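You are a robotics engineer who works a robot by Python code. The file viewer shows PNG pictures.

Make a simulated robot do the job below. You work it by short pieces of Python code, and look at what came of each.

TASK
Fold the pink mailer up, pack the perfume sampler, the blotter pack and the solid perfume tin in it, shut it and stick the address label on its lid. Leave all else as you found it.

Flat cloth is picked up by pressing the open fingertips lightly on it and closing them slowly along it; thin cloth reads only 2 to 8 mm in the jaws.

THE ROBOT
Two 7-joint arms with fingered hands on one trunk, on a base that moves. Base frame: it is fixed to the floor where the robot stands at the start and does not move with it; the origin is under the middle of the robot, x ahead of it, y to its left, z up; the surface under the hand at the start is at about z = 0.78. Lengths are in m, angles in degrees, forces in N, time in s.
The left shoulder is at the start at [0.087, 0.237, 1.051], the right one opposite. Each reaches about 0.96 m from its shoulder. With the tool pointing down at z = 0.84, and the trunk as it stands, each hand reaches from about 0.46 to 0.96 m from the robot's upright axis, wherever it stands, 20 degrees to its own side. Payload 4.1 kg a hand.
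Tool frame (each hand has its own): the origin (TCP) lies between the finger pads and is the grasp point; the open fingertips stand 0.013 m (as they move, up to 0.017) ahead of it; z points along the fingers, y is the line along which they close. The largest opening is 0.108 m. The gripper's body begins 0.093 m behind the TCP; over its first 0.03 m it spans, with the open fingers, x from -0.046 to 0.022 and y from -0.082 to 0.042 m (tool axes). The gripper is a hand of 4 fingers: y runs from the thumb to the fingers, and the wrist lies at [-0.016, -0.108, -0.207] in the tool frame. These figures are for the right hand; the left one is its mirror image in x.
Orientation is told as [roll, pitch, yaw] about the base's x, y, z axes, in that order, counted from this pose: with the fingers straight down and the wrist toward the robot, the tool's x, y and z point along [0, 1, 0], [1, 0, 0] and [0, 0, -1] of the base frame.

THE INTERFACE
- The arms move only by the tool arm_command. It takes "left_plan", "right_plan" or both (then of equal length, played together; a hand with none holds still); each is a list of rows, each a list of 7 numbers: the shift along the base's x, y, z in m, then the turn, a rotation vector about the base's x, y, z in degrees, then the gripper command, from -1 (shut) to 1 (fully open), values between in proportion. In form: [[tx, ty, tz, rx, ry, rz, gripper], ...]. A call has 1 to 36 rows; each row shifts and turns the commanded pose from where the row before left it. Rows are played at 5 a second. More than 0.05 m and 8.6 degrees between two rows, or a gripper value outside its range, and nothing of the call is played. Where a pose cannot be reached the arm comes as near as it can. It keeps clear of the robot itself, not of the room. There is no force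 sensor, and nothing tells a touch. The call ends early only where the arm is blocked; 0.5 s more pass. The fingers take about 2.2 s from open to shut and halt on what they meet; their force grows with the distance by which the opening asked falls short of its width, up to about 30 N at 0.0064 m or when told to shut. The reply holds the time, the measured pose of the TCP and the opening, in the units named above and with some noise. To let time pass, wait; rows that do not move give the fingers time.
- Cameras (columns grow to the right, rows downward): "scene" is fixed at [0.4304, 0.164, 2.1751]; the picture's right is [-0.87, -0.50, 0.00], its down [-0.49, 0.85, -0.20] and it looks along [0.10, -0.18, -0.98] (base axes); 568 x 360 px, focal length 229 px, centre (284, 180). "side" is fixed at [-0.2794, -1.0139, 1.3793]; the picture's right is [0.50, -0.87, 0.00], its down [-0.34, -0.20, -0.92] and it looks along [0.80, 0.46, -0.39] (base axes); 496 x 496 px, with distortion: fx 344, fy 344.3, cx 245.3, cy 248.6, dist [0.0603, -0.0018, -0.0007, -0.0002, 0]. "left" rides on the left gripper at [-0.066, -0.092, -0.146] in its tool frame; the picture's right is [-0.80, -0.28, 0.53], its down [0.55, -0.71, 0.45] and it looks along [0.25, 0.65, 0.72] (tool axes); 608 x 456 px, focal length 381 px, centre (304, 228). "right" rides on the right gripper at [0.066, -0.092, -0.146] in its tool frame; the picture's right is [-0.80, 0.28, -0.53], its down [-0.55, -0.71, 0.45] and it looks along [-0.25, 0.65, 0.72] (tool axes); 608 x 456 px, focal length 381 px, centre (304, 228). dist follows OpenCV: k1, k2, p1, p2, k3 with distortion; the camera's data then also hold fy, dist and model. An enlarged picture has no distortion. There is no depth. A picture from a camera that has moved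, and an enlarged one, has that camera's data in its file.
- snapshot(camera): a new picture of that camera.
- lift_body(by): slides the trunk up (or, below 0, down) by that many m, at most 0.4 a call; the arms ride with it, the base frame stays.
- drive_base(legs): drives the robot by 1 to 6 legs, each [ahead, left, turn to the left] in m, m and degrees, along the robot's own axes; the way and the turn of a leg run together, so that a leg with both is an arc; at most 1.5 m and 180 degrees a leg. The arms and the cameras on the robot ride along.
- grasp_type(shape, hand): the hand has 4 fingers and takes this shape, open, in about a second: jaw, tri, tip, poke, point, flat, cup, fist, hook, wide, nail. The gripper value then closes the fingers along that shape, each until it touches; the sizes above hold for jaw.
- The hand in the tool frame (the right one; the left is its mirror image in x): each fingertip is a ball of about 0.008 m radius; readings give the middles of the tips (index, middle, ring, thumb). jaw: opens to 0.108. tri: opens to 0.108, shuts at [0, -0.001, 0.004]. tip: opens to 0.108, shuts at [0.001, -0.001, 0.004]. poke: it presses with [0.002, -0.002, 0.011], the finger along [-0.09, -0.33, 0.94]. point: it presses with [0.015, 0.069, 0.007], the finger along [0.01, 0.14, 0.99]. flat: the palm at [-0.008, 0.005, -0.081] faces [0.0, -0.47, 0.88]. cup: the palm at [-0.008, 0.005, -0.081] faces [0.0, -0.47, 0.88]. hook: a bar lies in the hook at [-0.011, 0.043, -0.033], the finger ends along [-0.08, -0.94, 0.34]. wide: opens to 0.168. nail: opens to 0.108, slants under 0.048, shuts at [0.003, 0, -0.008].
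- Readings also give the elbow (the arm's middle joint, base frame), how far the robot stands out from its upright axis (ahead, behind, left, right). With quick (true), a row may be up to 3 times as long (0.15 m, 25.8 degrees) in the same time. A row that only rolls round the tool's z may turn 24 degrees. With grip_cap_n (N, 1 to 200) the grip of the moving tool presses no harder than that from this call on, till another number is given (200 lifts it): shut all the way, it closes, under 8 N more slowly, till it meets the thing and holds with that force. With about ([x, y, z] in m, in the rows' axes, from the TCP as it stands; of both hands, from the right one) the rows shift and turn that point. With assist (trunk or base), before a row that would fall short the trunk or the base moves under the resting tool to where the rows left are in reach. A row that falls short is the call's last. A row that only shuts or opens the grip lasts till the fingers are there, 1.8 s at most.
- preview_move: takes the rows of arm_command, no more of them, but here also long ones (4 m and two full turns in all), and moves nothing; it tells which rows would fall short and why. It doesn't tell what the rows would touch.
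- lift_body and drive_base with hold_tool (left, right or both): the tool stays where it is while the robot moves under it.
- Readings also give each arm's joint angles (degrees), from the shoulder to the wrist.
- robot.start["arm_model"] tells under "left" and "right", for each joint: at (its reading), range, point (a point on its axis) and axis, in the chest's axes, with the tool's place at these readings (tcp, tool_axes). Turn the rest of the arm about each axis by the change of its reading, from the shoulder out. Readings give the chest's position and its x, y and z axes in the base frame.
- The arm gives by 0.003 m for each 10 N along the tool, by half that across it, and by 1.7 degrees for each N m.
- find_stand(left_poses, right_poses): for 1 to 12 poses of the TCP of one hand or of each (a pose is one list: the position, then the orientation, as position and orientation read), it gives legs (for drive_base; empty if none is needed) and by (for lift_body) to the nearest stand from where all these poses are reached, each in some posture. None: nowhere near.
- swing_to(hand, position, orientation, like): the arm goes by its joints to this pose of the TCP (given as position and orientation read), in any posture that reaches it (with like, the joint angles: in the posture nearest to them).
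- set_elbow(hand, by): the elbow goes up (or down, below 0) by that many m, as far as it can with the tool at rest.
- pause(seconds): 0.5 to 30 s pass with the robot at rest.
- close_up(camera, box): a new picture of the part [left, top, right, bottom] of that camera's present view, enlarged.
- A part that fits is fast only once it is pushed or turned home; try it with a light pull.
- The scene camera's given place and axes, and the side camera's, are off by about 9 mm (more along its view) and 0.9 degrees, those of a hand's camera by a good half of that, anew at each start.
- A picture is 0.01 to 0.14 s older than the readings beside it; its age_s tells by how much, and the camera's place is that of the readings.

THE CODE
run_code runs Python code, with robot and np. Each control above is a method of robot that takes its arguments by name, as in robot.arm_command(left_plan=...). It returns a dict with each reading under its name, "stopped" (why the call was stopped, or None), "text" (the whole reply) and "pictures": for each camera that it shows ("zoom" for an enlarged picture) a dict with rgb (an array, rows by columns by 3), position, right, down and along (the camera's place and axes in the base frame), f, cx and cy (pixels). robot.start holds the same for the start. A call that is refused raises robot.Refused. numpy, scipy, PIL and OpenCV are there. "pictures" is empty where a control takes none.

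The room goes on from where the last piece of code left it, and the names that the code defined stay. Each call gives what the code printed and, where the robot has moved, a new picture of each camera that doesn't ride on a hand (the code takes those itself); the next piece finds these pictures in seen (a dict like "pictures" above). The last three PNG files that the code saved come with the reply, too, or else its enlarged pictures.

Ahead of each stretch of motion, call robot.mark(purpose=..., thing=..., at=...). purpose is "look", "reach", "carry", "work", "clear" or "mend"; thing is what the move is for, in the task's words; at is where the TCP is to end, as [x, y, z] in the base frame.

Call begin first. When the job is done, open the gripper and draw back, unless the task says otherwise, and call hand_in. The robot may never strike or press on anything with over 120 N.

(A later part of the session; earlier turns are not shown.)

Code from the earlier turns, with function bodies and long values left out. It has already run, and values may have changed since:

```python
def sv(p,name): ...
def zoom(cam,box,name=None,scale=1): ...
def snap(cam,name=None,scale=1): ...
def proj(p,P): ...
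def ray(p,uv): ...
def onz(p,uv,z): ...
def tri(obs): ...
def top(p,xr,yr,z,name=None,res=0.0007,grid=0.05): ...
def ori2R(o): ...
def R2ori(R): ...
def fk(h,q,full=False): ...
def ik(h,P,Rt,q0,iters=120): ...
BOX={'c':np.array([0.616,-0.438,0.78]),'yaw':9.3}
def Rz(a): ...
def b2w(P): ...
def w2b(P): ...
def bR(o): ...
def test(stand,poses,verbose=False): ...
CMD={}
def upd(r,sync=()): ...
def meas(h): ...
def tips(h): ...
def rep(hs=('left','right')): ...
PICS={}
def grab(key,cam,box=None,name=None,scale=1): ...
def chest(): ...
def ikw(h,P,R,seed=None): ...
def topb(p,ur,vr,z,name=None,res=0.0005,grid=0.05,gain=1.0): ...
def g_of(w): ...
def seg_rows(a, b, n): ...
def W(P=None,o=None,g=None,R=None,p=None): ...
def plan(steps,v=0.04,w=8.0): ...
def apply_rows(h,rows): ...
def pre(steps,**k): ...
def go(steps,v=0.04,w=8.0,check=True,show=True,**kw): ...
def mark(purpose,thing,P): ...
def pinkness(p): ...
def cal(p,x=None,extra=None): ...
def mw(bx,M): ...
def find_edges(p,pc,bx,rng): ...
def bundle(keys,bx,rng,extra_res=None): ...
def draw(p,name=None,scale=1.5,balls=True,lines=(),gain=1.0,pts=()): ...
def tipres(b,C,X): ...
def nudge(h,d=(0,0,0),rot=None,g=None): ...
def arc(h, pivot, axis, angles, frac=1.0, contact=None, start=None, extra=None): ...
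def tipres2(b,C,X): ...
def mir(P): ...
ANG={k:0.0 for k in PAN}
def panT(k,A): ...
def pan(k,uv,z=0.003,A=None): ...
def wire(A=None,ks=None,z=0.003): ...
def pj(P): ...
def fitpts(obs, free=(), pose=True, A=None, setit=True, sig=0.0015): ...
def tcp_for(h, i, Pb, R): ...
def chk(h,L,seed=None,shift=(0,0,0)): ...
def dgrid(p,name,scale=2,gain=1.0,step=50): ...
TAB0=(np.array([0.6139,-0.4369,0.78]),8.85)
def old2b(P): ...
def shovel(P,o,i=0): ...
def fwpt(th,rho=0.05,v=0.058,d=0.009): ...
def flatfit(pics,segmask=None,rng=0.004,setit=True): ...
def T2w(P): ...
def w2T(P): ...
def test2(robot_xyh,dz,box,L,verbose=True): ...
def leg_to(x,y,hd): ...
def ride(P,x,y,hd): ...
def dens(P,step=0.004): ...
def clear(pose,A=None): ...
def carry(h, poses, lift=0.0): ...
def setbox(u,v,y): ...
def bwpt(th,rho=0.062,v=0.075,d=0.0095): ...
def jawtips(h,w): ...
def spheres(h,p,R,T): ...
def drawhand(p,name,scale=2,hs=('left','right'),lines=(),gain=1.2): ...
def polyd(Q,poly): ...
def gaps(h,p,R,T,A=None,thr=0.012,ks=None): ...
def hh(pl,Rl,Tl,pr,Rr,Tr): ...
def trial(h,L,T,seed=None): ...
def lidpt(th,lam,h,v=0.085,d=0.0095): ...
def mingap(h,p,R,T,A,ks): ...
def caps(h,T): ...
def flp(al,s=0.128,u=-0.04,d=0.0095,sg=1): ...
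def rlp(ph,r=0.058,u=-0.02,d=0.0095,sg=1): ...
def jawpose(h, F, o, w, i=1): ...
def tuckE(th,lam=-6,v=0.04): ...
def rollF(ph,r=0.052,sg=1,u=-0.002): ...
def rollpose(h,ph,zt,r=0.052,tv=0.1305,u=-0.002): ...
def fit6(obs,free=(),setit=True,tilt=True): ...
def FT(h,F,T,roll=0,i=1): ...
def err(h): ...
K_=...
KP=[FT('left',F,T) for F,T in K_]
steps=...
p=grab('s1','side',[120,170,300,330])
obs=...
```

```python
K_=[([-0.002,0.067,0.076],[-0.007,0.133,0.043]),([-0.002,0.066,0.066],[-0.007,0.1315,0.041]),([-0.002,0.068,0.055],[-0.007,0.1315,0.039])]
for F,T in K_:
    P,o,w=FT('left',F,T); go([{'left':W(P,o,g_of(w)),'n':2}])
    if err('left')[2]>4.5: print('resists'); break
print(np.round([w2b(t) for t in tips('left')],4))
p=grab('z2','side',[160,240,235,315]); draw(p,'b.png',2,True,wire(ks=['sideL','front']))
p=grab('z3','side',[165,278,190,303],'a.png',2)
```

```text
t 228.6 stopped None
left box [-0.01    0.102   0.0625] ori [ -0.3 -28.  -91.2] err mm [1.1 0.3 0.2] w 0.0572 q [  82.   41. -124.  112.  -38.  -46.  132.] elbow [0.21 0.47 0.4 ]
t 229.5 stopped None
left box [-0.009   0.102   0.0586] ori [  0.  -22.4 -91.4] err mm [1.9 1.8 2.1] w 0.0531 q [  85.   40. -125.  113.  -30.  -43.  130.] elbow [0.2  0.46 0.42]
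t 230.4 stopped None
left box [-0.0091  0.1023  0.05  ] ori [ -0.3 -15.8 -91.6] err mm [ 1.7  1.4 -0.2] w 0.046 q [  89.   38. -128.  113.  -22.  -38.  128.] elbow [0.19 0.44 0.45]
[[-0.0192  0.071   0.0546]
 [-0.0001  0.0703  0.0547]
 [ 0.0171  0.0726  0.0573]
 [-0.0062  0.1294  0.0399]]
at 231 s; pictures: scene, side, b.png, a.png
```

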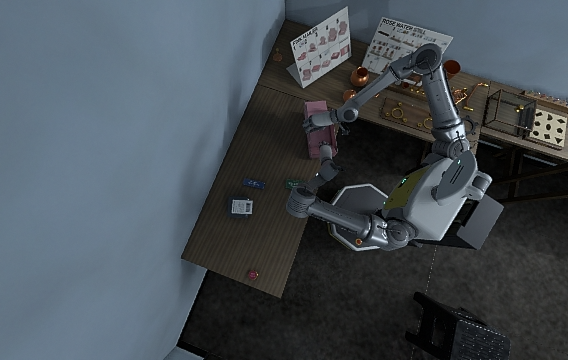

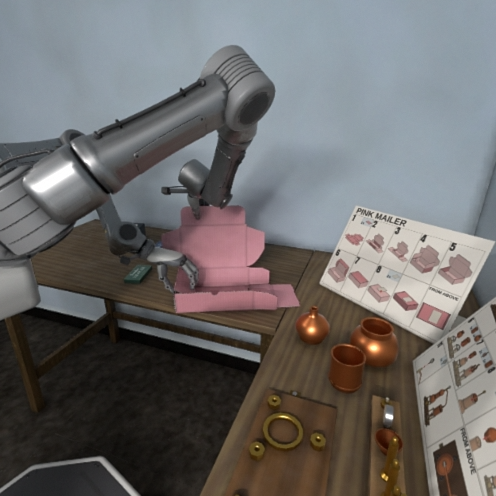

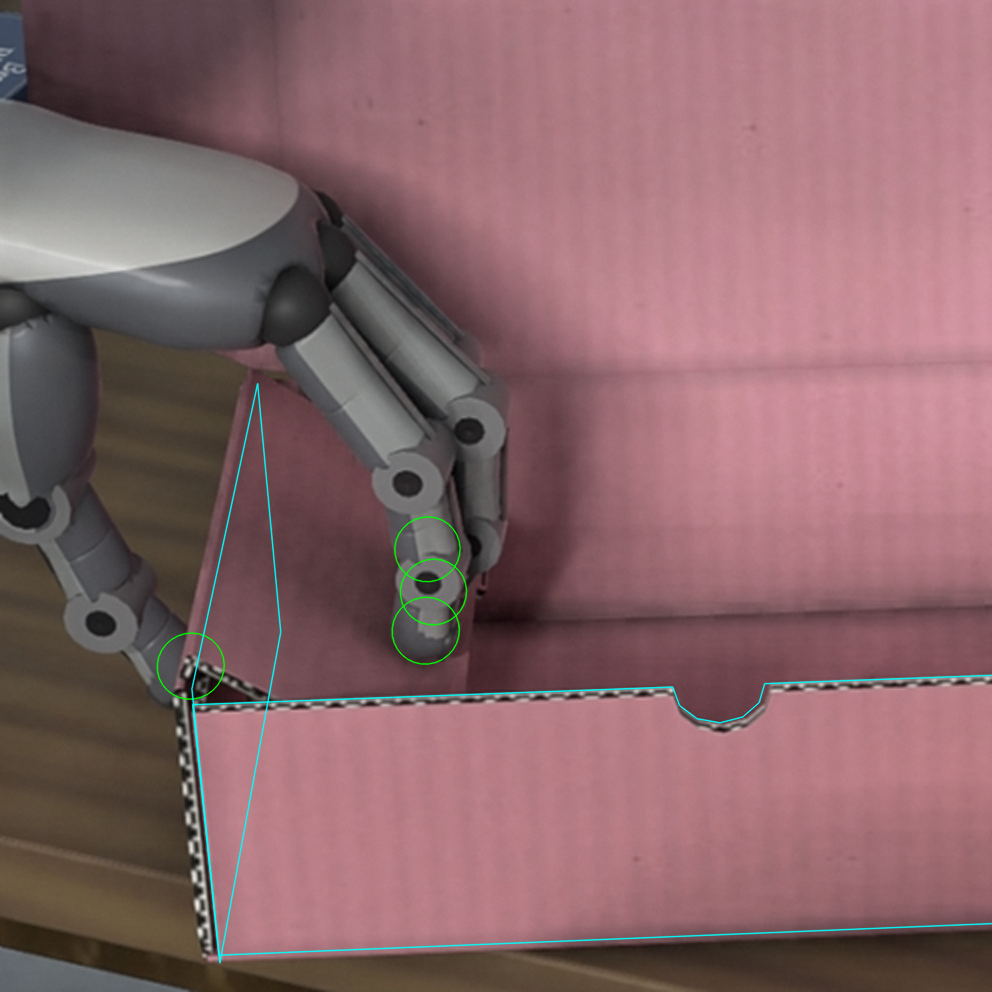

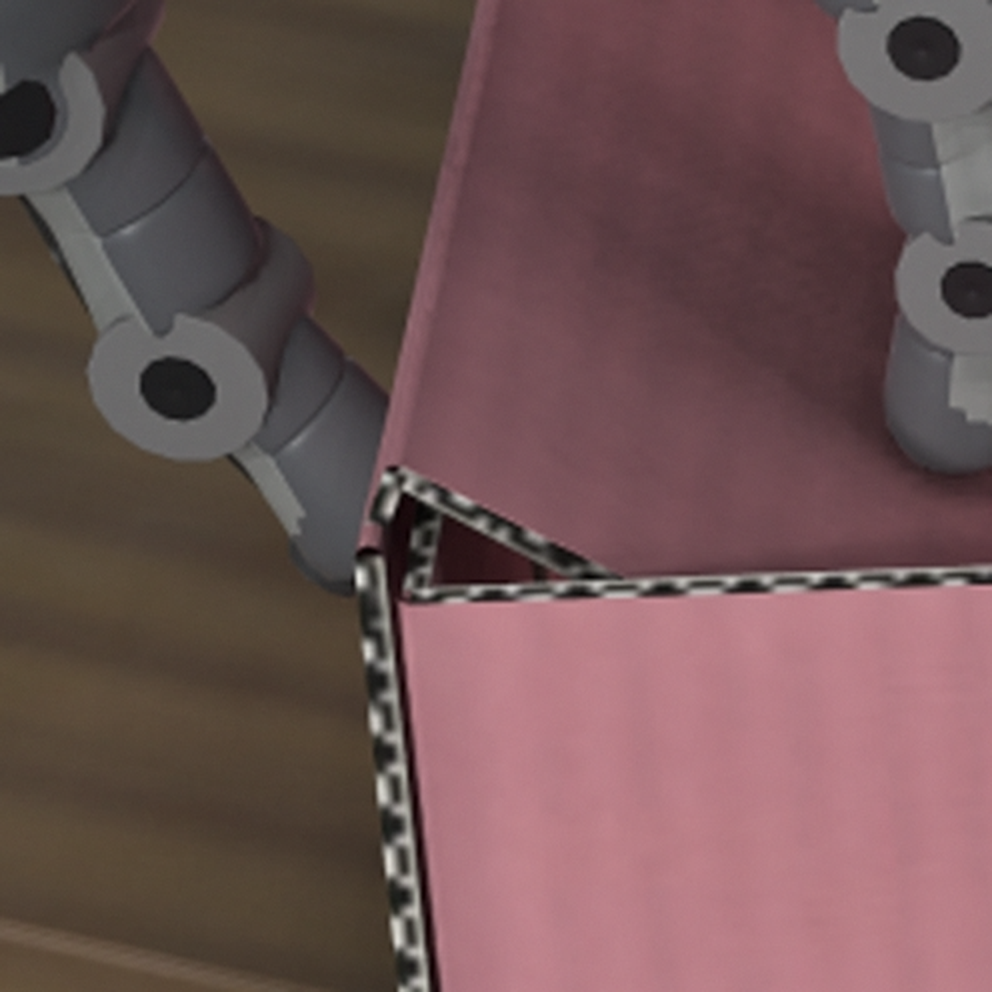

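```python
K_=[([-0.002,0.075,0.046],[-0.007,0.1305,0.037]),([-0.002,0.085,0.034],[-0.008,0.130,0.033]),([-0.002,0.095,0.027],[-0.009,0.130,0.028])]
for F,T in K_:
    P,o,w=FT('left',F,T); o[2]=-90; go([{'left':W(P,o,g_of(w)),'n':3}])
    if err('left')[2]>4.5: print('resists'); break
print(np.round([w2b(t) for t in tips('left')],4)); rep(('right',))
p=grab('z2','side',[160,240,235,315]); draw(p,'b.png',2,True,wire(ks=['sideL','front']))
p=grab('z3','side',[165,278,190,303],'a.png',2)
p=grab('l','left'); draw(p,'c.png',1.5,True,(),1.3)
```

```text
t 231.7 stopped None
left box [-0.0086  0.1051  0.0452] ori [  0.2 -10.9 -89.9] err mm [1.9 1.5 0.4] w 0.0382 q [  93.   35. -130.  114.  -14.  -38.  127.] elbow [0.18 0.42 0.47]
t 233.3 stopped None
left box [-0.0098  0.1096  0.0386] ori [  0.   -3.  -89.9] err mm [0.7 1.8 1.7] w 0.0263 q [  99.   32. -134.  113.   -6.  -32.  128.] elbow [0.16 0.39 0.49]
t 234.9 stopped None
left box [-0.0091  0.1132  0.0343] ori [  0.2  -0.5 -89.8] err mm [1.6 0.7 3.4] w 0.0176 q [ 100.   30. -136.  112.   -3.  -31.  127.] elbow [0.15 0.38 0.5 ]
[[-0.018   0.0996  0.0322]
 [ 0.0011  0.0983  0.0313]
 [ 0.0183  0.0987  0.0355]
 [-0.0103  0.1235  0.0348]]
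t 234.9 stopped None
right box [0.0971 0.0458 0.2547] ori [  0.  -20.3  -1.9] err mm [-0.2 -2.1  3.8] w 0.0083 q [ 114.   50. -131.  110.  -15.  -21.  140.] elbow [-0.33 -0.06  0.61]
at 235 s; pictures: scene, side, b.png, a.png, c.png
```

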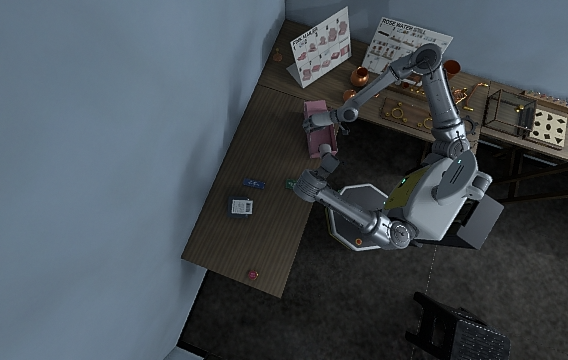

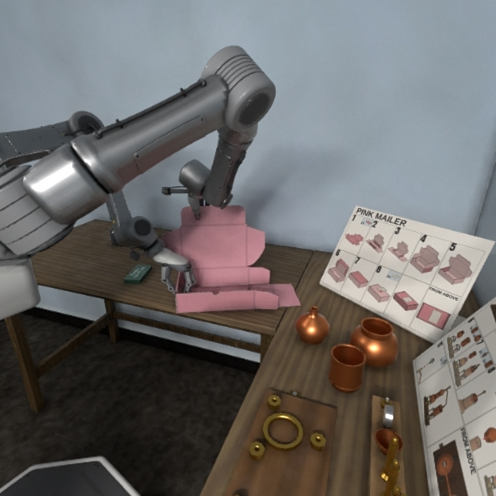

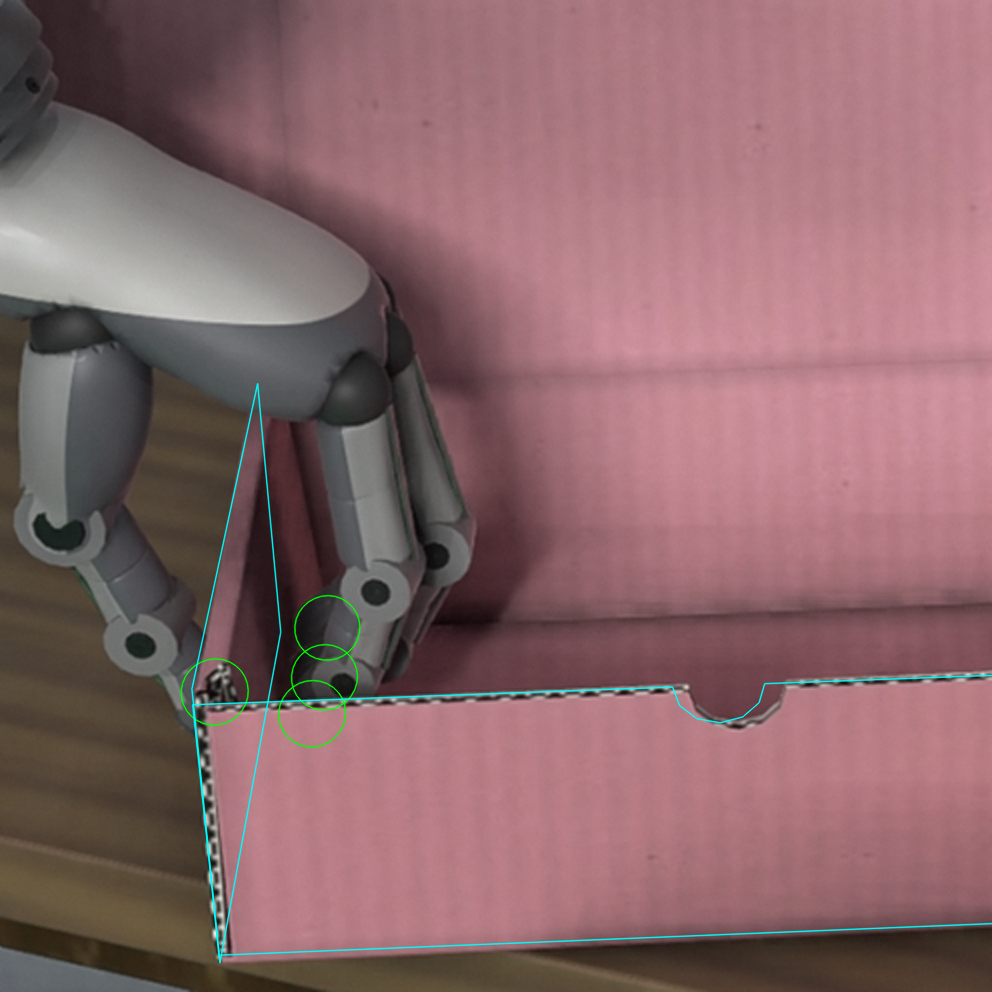

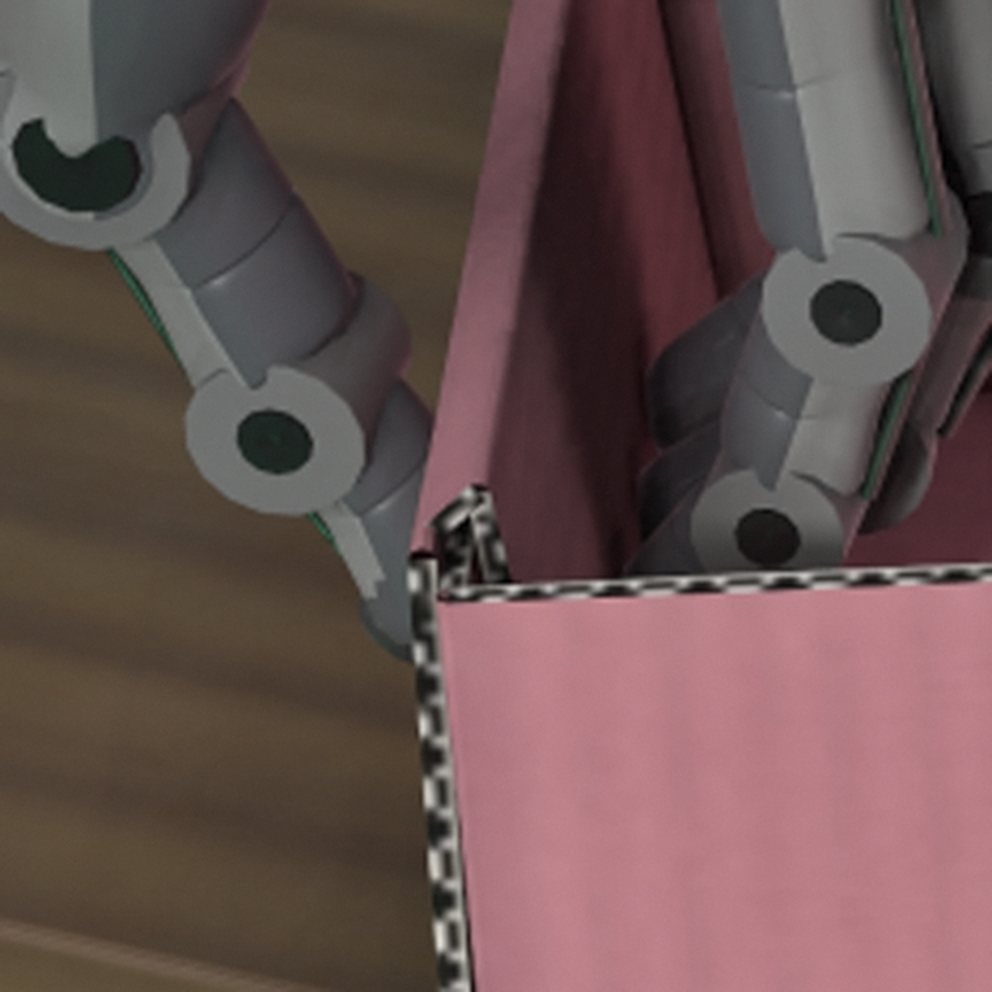

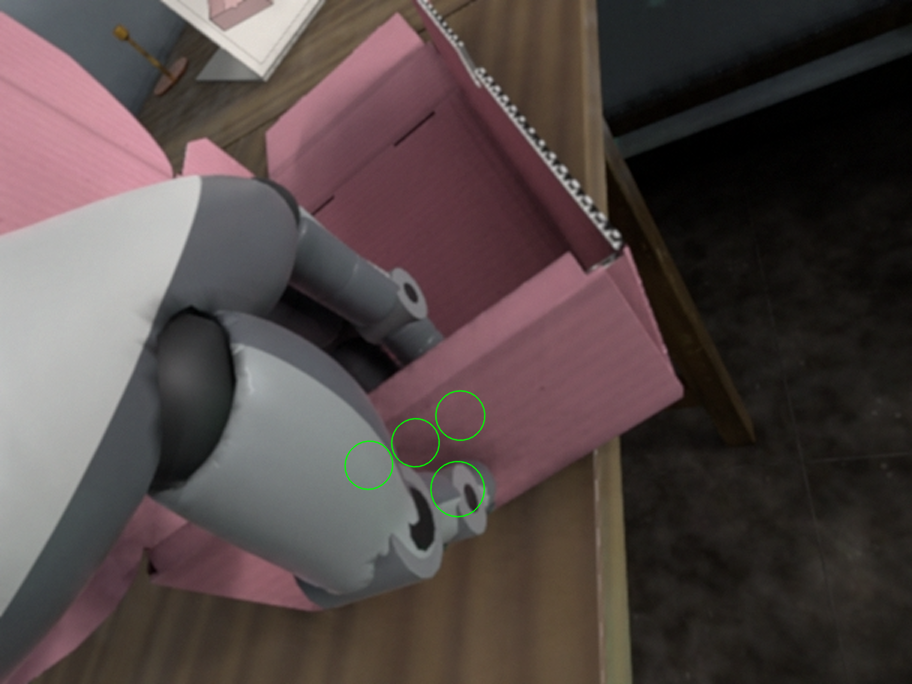

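```python
go([{'left':W(g=-1),'n':1}],grip_cap_n=9); print(np.round([w2b(t) for t in tips('left')],4)); rep(('right',))
p=grab('z3','side',[165,278,190,303],'a.png',2)
p=grab('s1','side',[120,170,300,330]); draw(p,'b.png',2,True,wire(ks=['front','floor','inR','dustR','lid']))
p=grab('s0','scene',[245,95,375,183]); draw(p,'c.png',2,True,wire(ks=['front','floor','inR','dustR','lid']),1.3)
```

```text
t 235.6 stopped None
left box [-0.009   0.1138  0.0338] ori [  0.2  -0.6 -89.8] err mm [1.7 1.2 2.9] w 0.0203 q [ 100.   30. -136.  112.   -3.  -31.  127.] elbow [0.15 0.38 0.5 ]
[[-0.0167  0.099   0.0311]
 [ 0.0001  0.0992  0.0309]
 [ 0.0196  0.0989  0.0346]
 [-0.0094  0.1261  0.0331]]
t 235.6 stopped None
right box [0.0969 0.0454 0.2546] ori [ -0.  -20.3  -2. ] err mm [-0.4 -2.4  3.7] w 0.0079 q [ 114.   50. -131.  110.  -15.  -21.  140.] elbow [-0.33 -0.06  0.61]
at 236 s; pictures: scene, side, a.png, b.png, c.png
```

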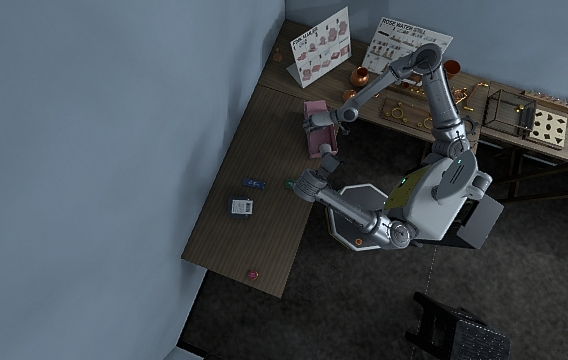

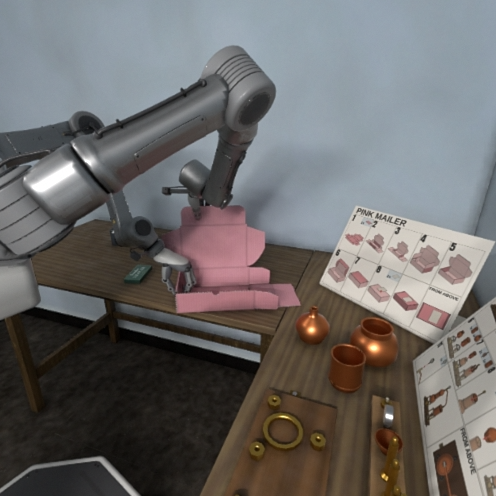

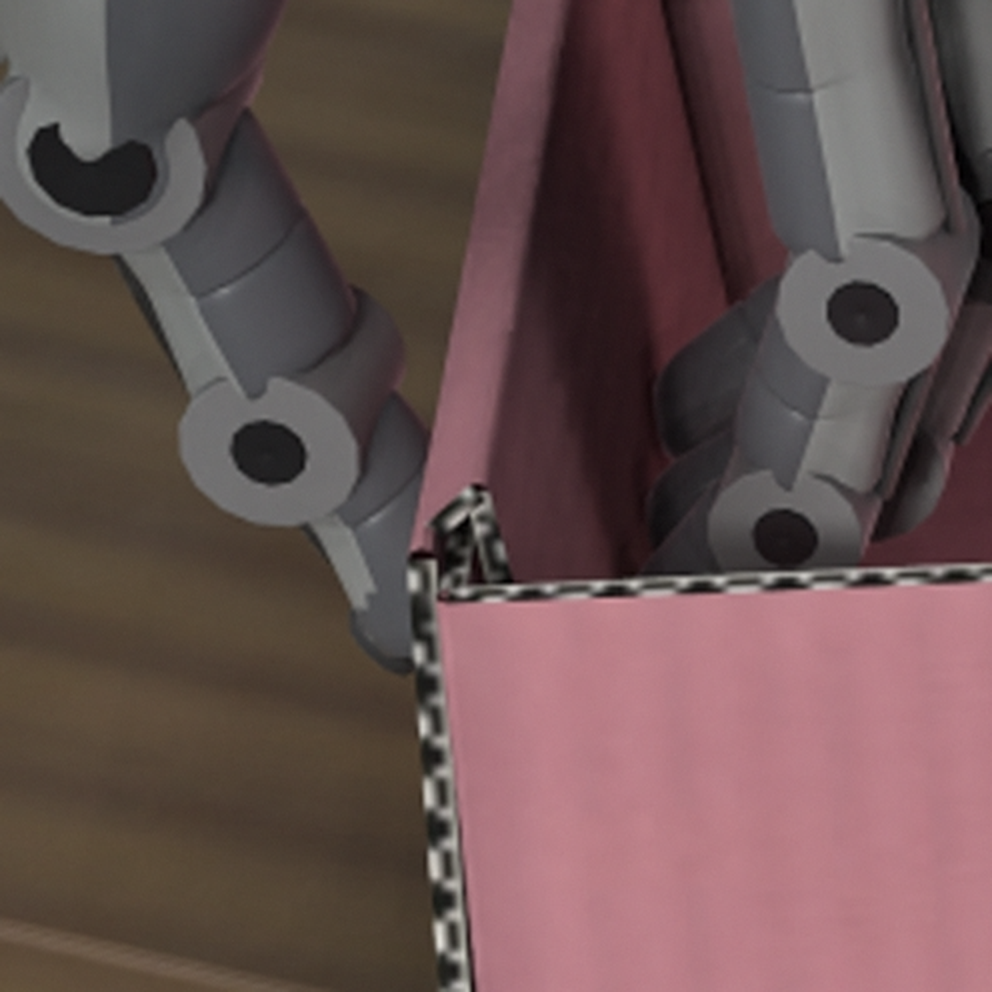

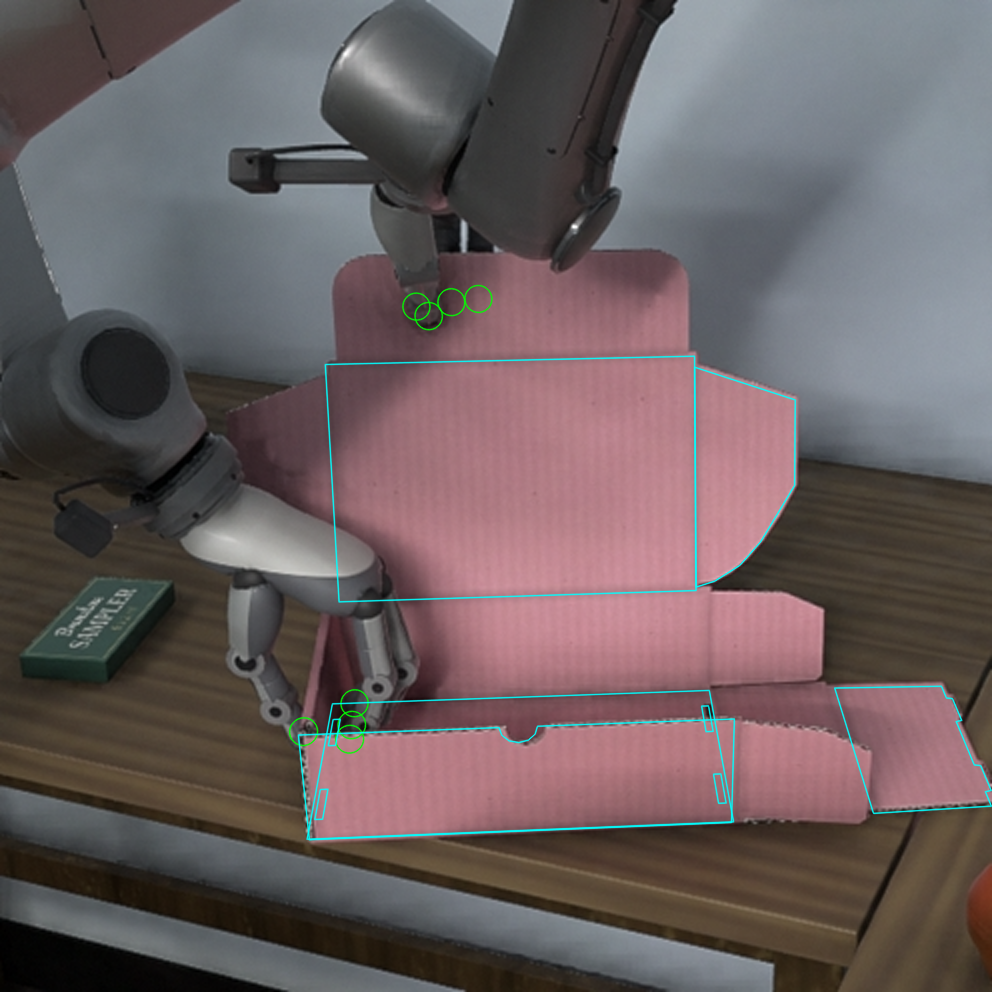

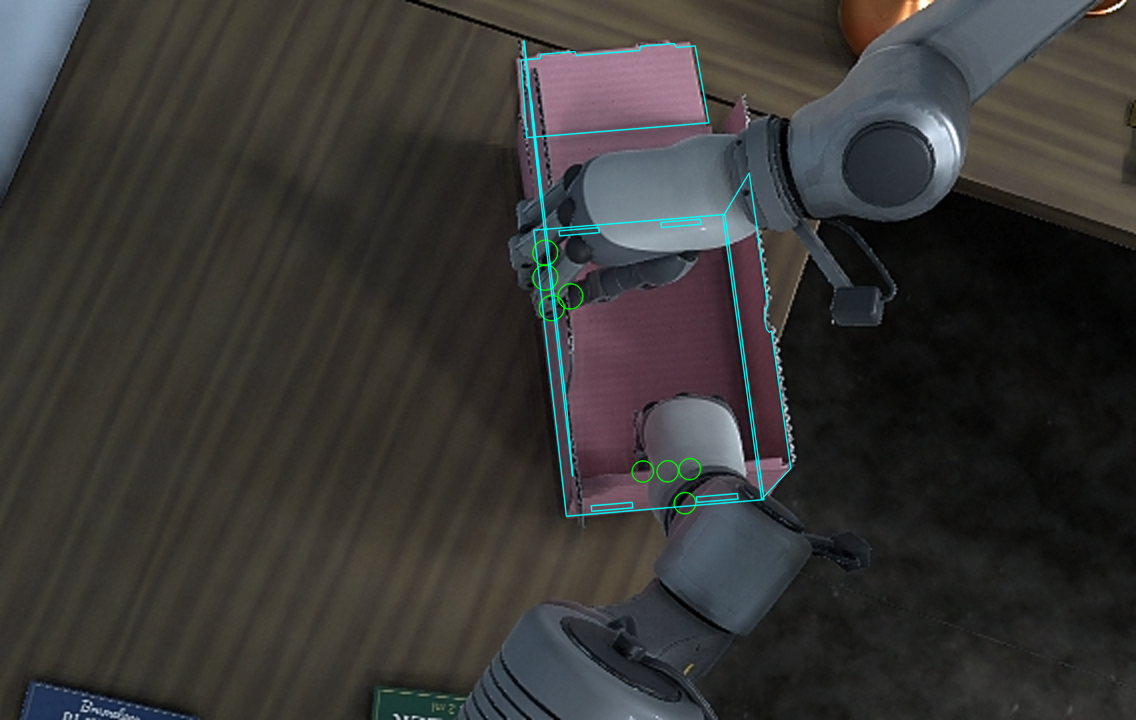

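```python
go([{'left':W(g=-1),'n':3}],grip_cap_n=200); print(np.round([w2b(t) for t in tips('left')],4)); rep(('right',))
p=grab('z3','side',[165,278,190,303],'a.png',2)
p=grab('z2','side',[160,240,235,315]); draw(p,'b.png',2,True)
```

```text
t 236.7 stopped None
left box [-0.0093  0.1152  0.0344] ori [  0.2  -0.5 -89.7] err mm [1.4 2.6 3.5] w 0.012 q [ 100.   30. -136.  112.   -3.  -31.  127.] elbow [0.15 0.38 0.5 ]
[[-0.0178  0.1034  0.031 ]
 [ 0.0008  0.1034  0.0307]
 [ 0.019   0.1038  0.0356]
 [-0.0102  0.123   0.0331]]
t 236.7 stopped None
right box [0.0971 0.0461 0.2547] ori [  0.  -20.3  -1.9] err mm [-0.1 -1.7  3.8] w 0.0084 q [ 114.   50. -131.  110.  -15.  -21.  140.] elbow [-0.33 -0.06  0.61]
at 237 s; pictures: scene, side, a.png, b.png
```

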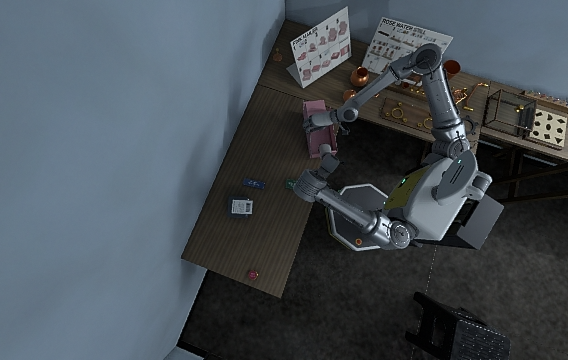

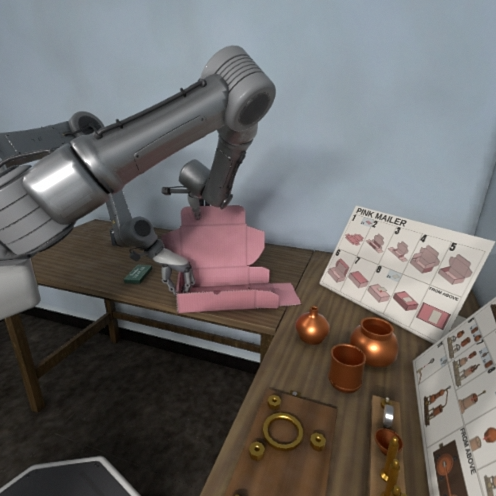

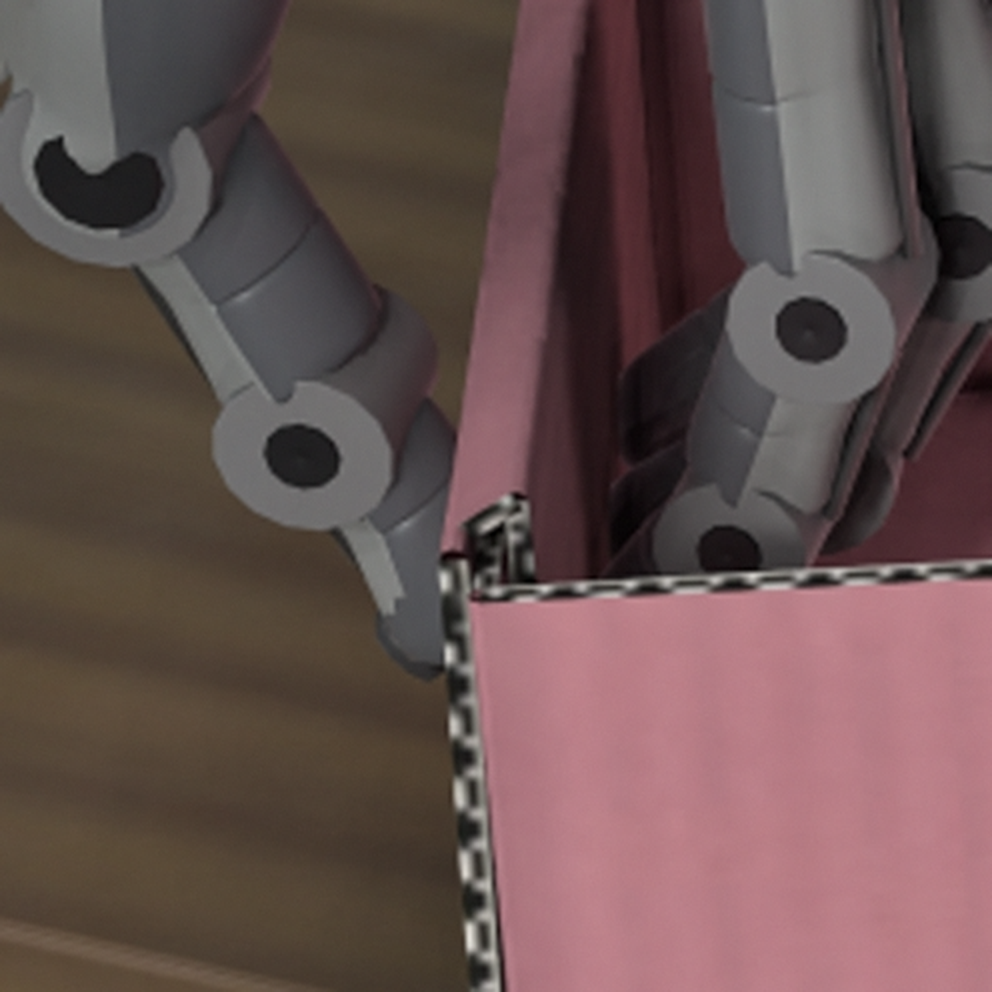

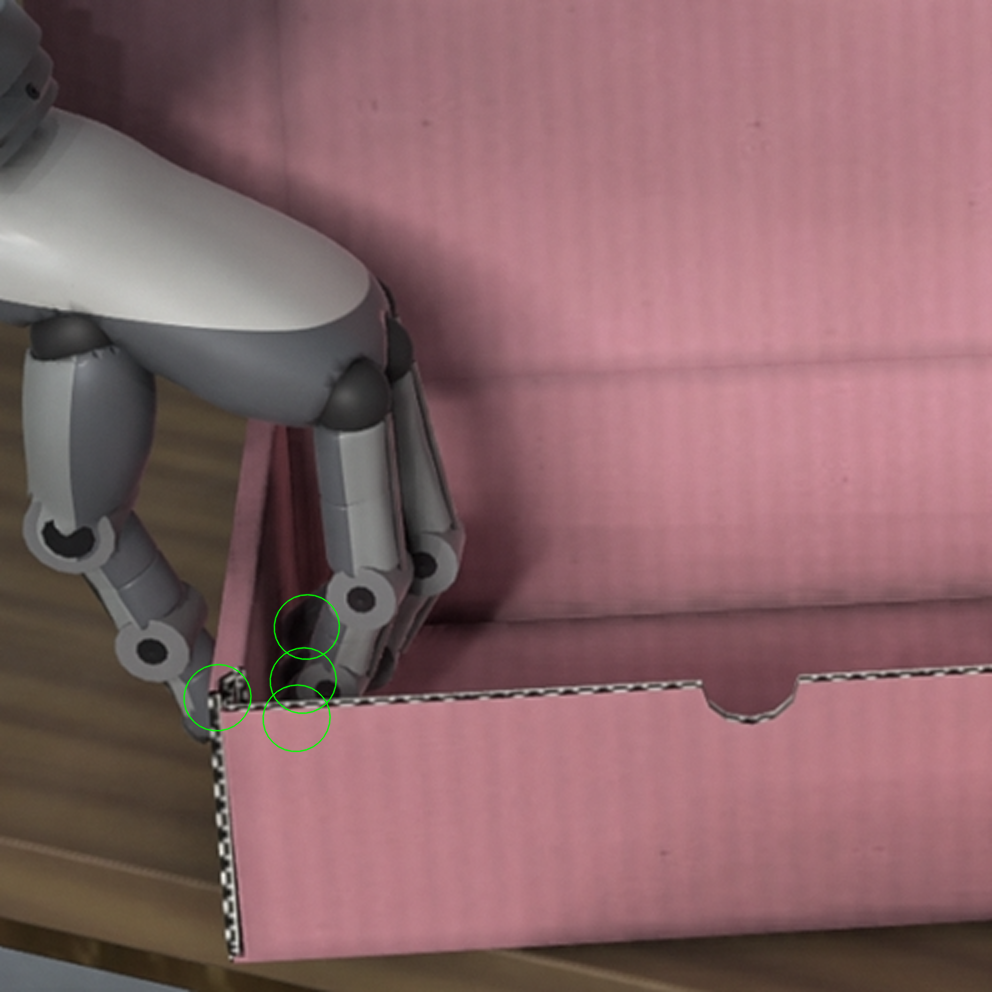

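```python
go([{'left':nudge('left',(0,-0.005,0),g=g_of(0.028)),'n':2},{'left':{},'n':1}]); print(np.round([w2b(t) for t in tips('left')],4))
p=grab('z3','side',[165,278,190,303],'a.png',2)
p=grab('z2','side',[160,240,235,315]); draw(p,'b.png',2,True)
```

```text
t 237.8 stopped None
left box [-0.0088  0.107   0.0322] ori [  0.2  -0.5 -89.8] err mm [ 1.8 -0.6  1.3] w 0.0307 q [ 100.   30. -135.  112.   -2.  -31.  127.] elbow [0.15 0.38 0.5 ]
[[-0.0174  0.0843  0.0285]
 [ 0.0013  0.0845  0.0287]
 [ 0.0193  0.0869  0.0323]
 [-0.0086  0.1264  0.031 ]]
at 239 s; pictures: scene, side, a.png, b.png
```

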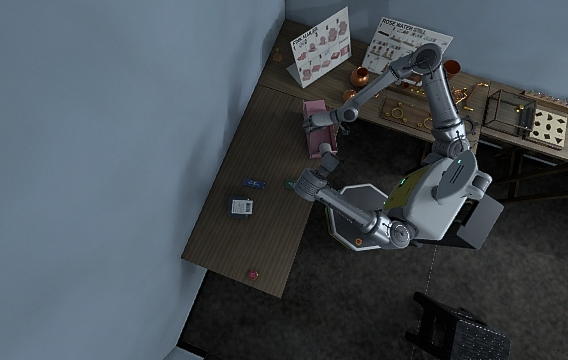

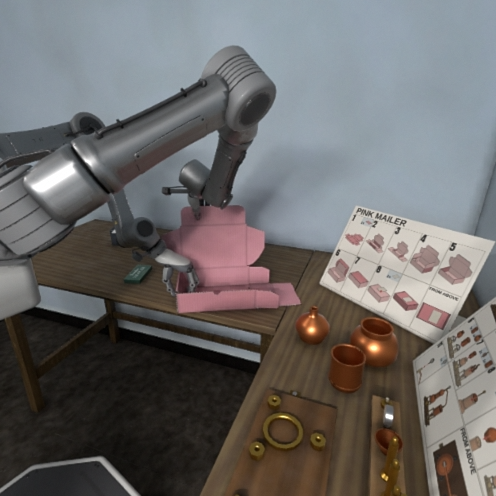

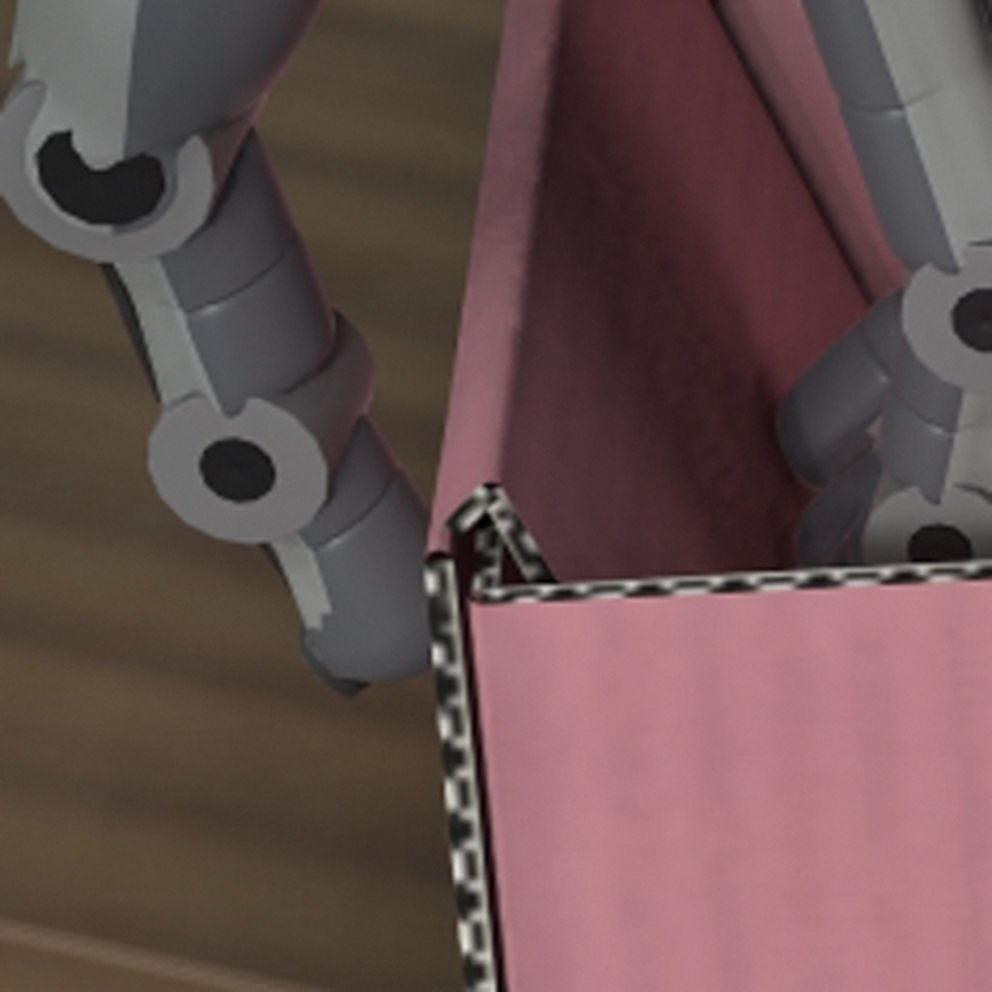

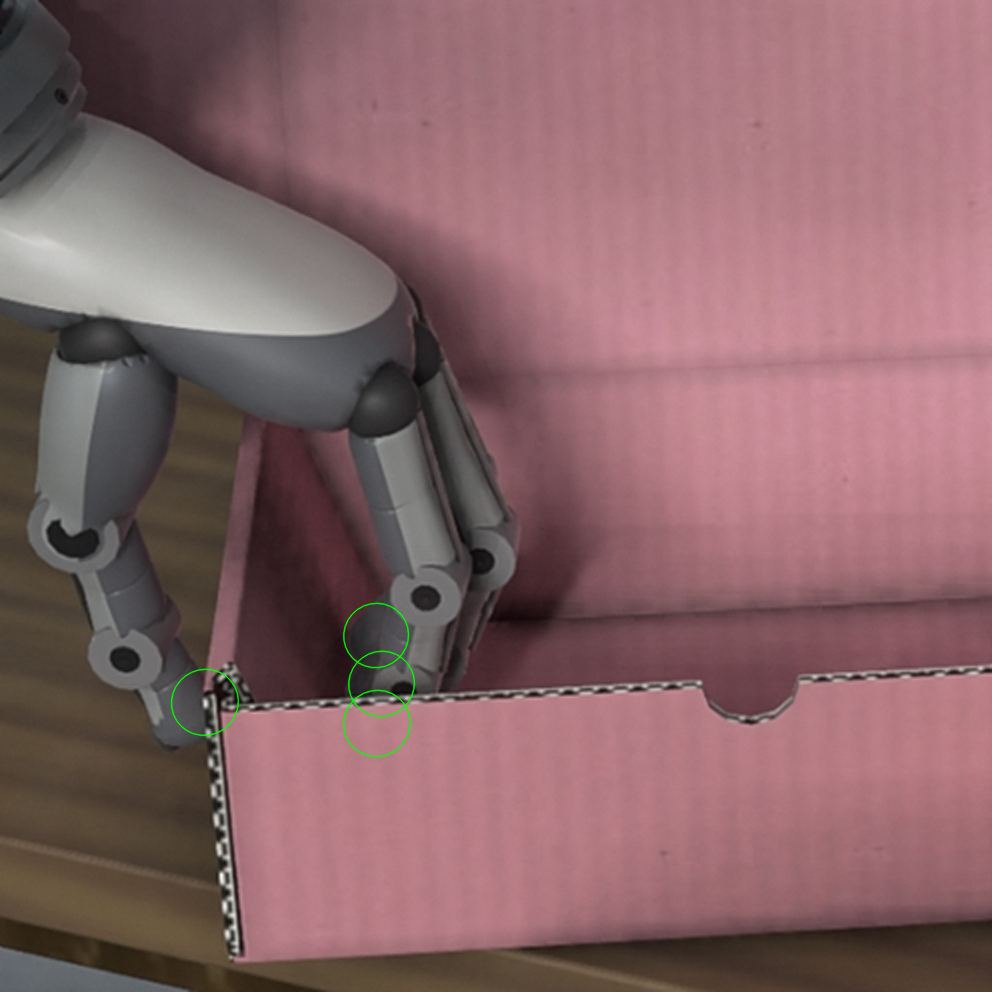

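```python
mark('work','left inner side panel of the pink mailer',w2b(CMD['left']['p'])+[0,0.004,-0.008])
go([{'left':nudge('left',(0,0.0035,-0.005),g=g_of(0.012)),'n':2},{'left':nudge('left',(0,0.0035,-0.008),g=-1),'n':2},{'left':{},'n':1}])
p=grab('z3','side',[165,278,190,303],'a.png',2)
p=grab('s1','side',[120,170,300,330]); draw(p,'b.png',2,True)
p=grab('s0','scene',[245,95,375,183]); draw(p,'c.png',2,True,(),1.3)
```

```text
t 240.1 stopped None
left box [-0.0083  0.1138  0.0214] ori [  0.1  -0.4 -89.8] err mm [ 2.3  2.7 -1.5] w 0.017 q [  98.   30. -135.  111.   -3.  -31.  126.] elbow [0.15 0.38 0.49]
at 240 s; pictures: scene, side, a.png, b.png, c.png
```

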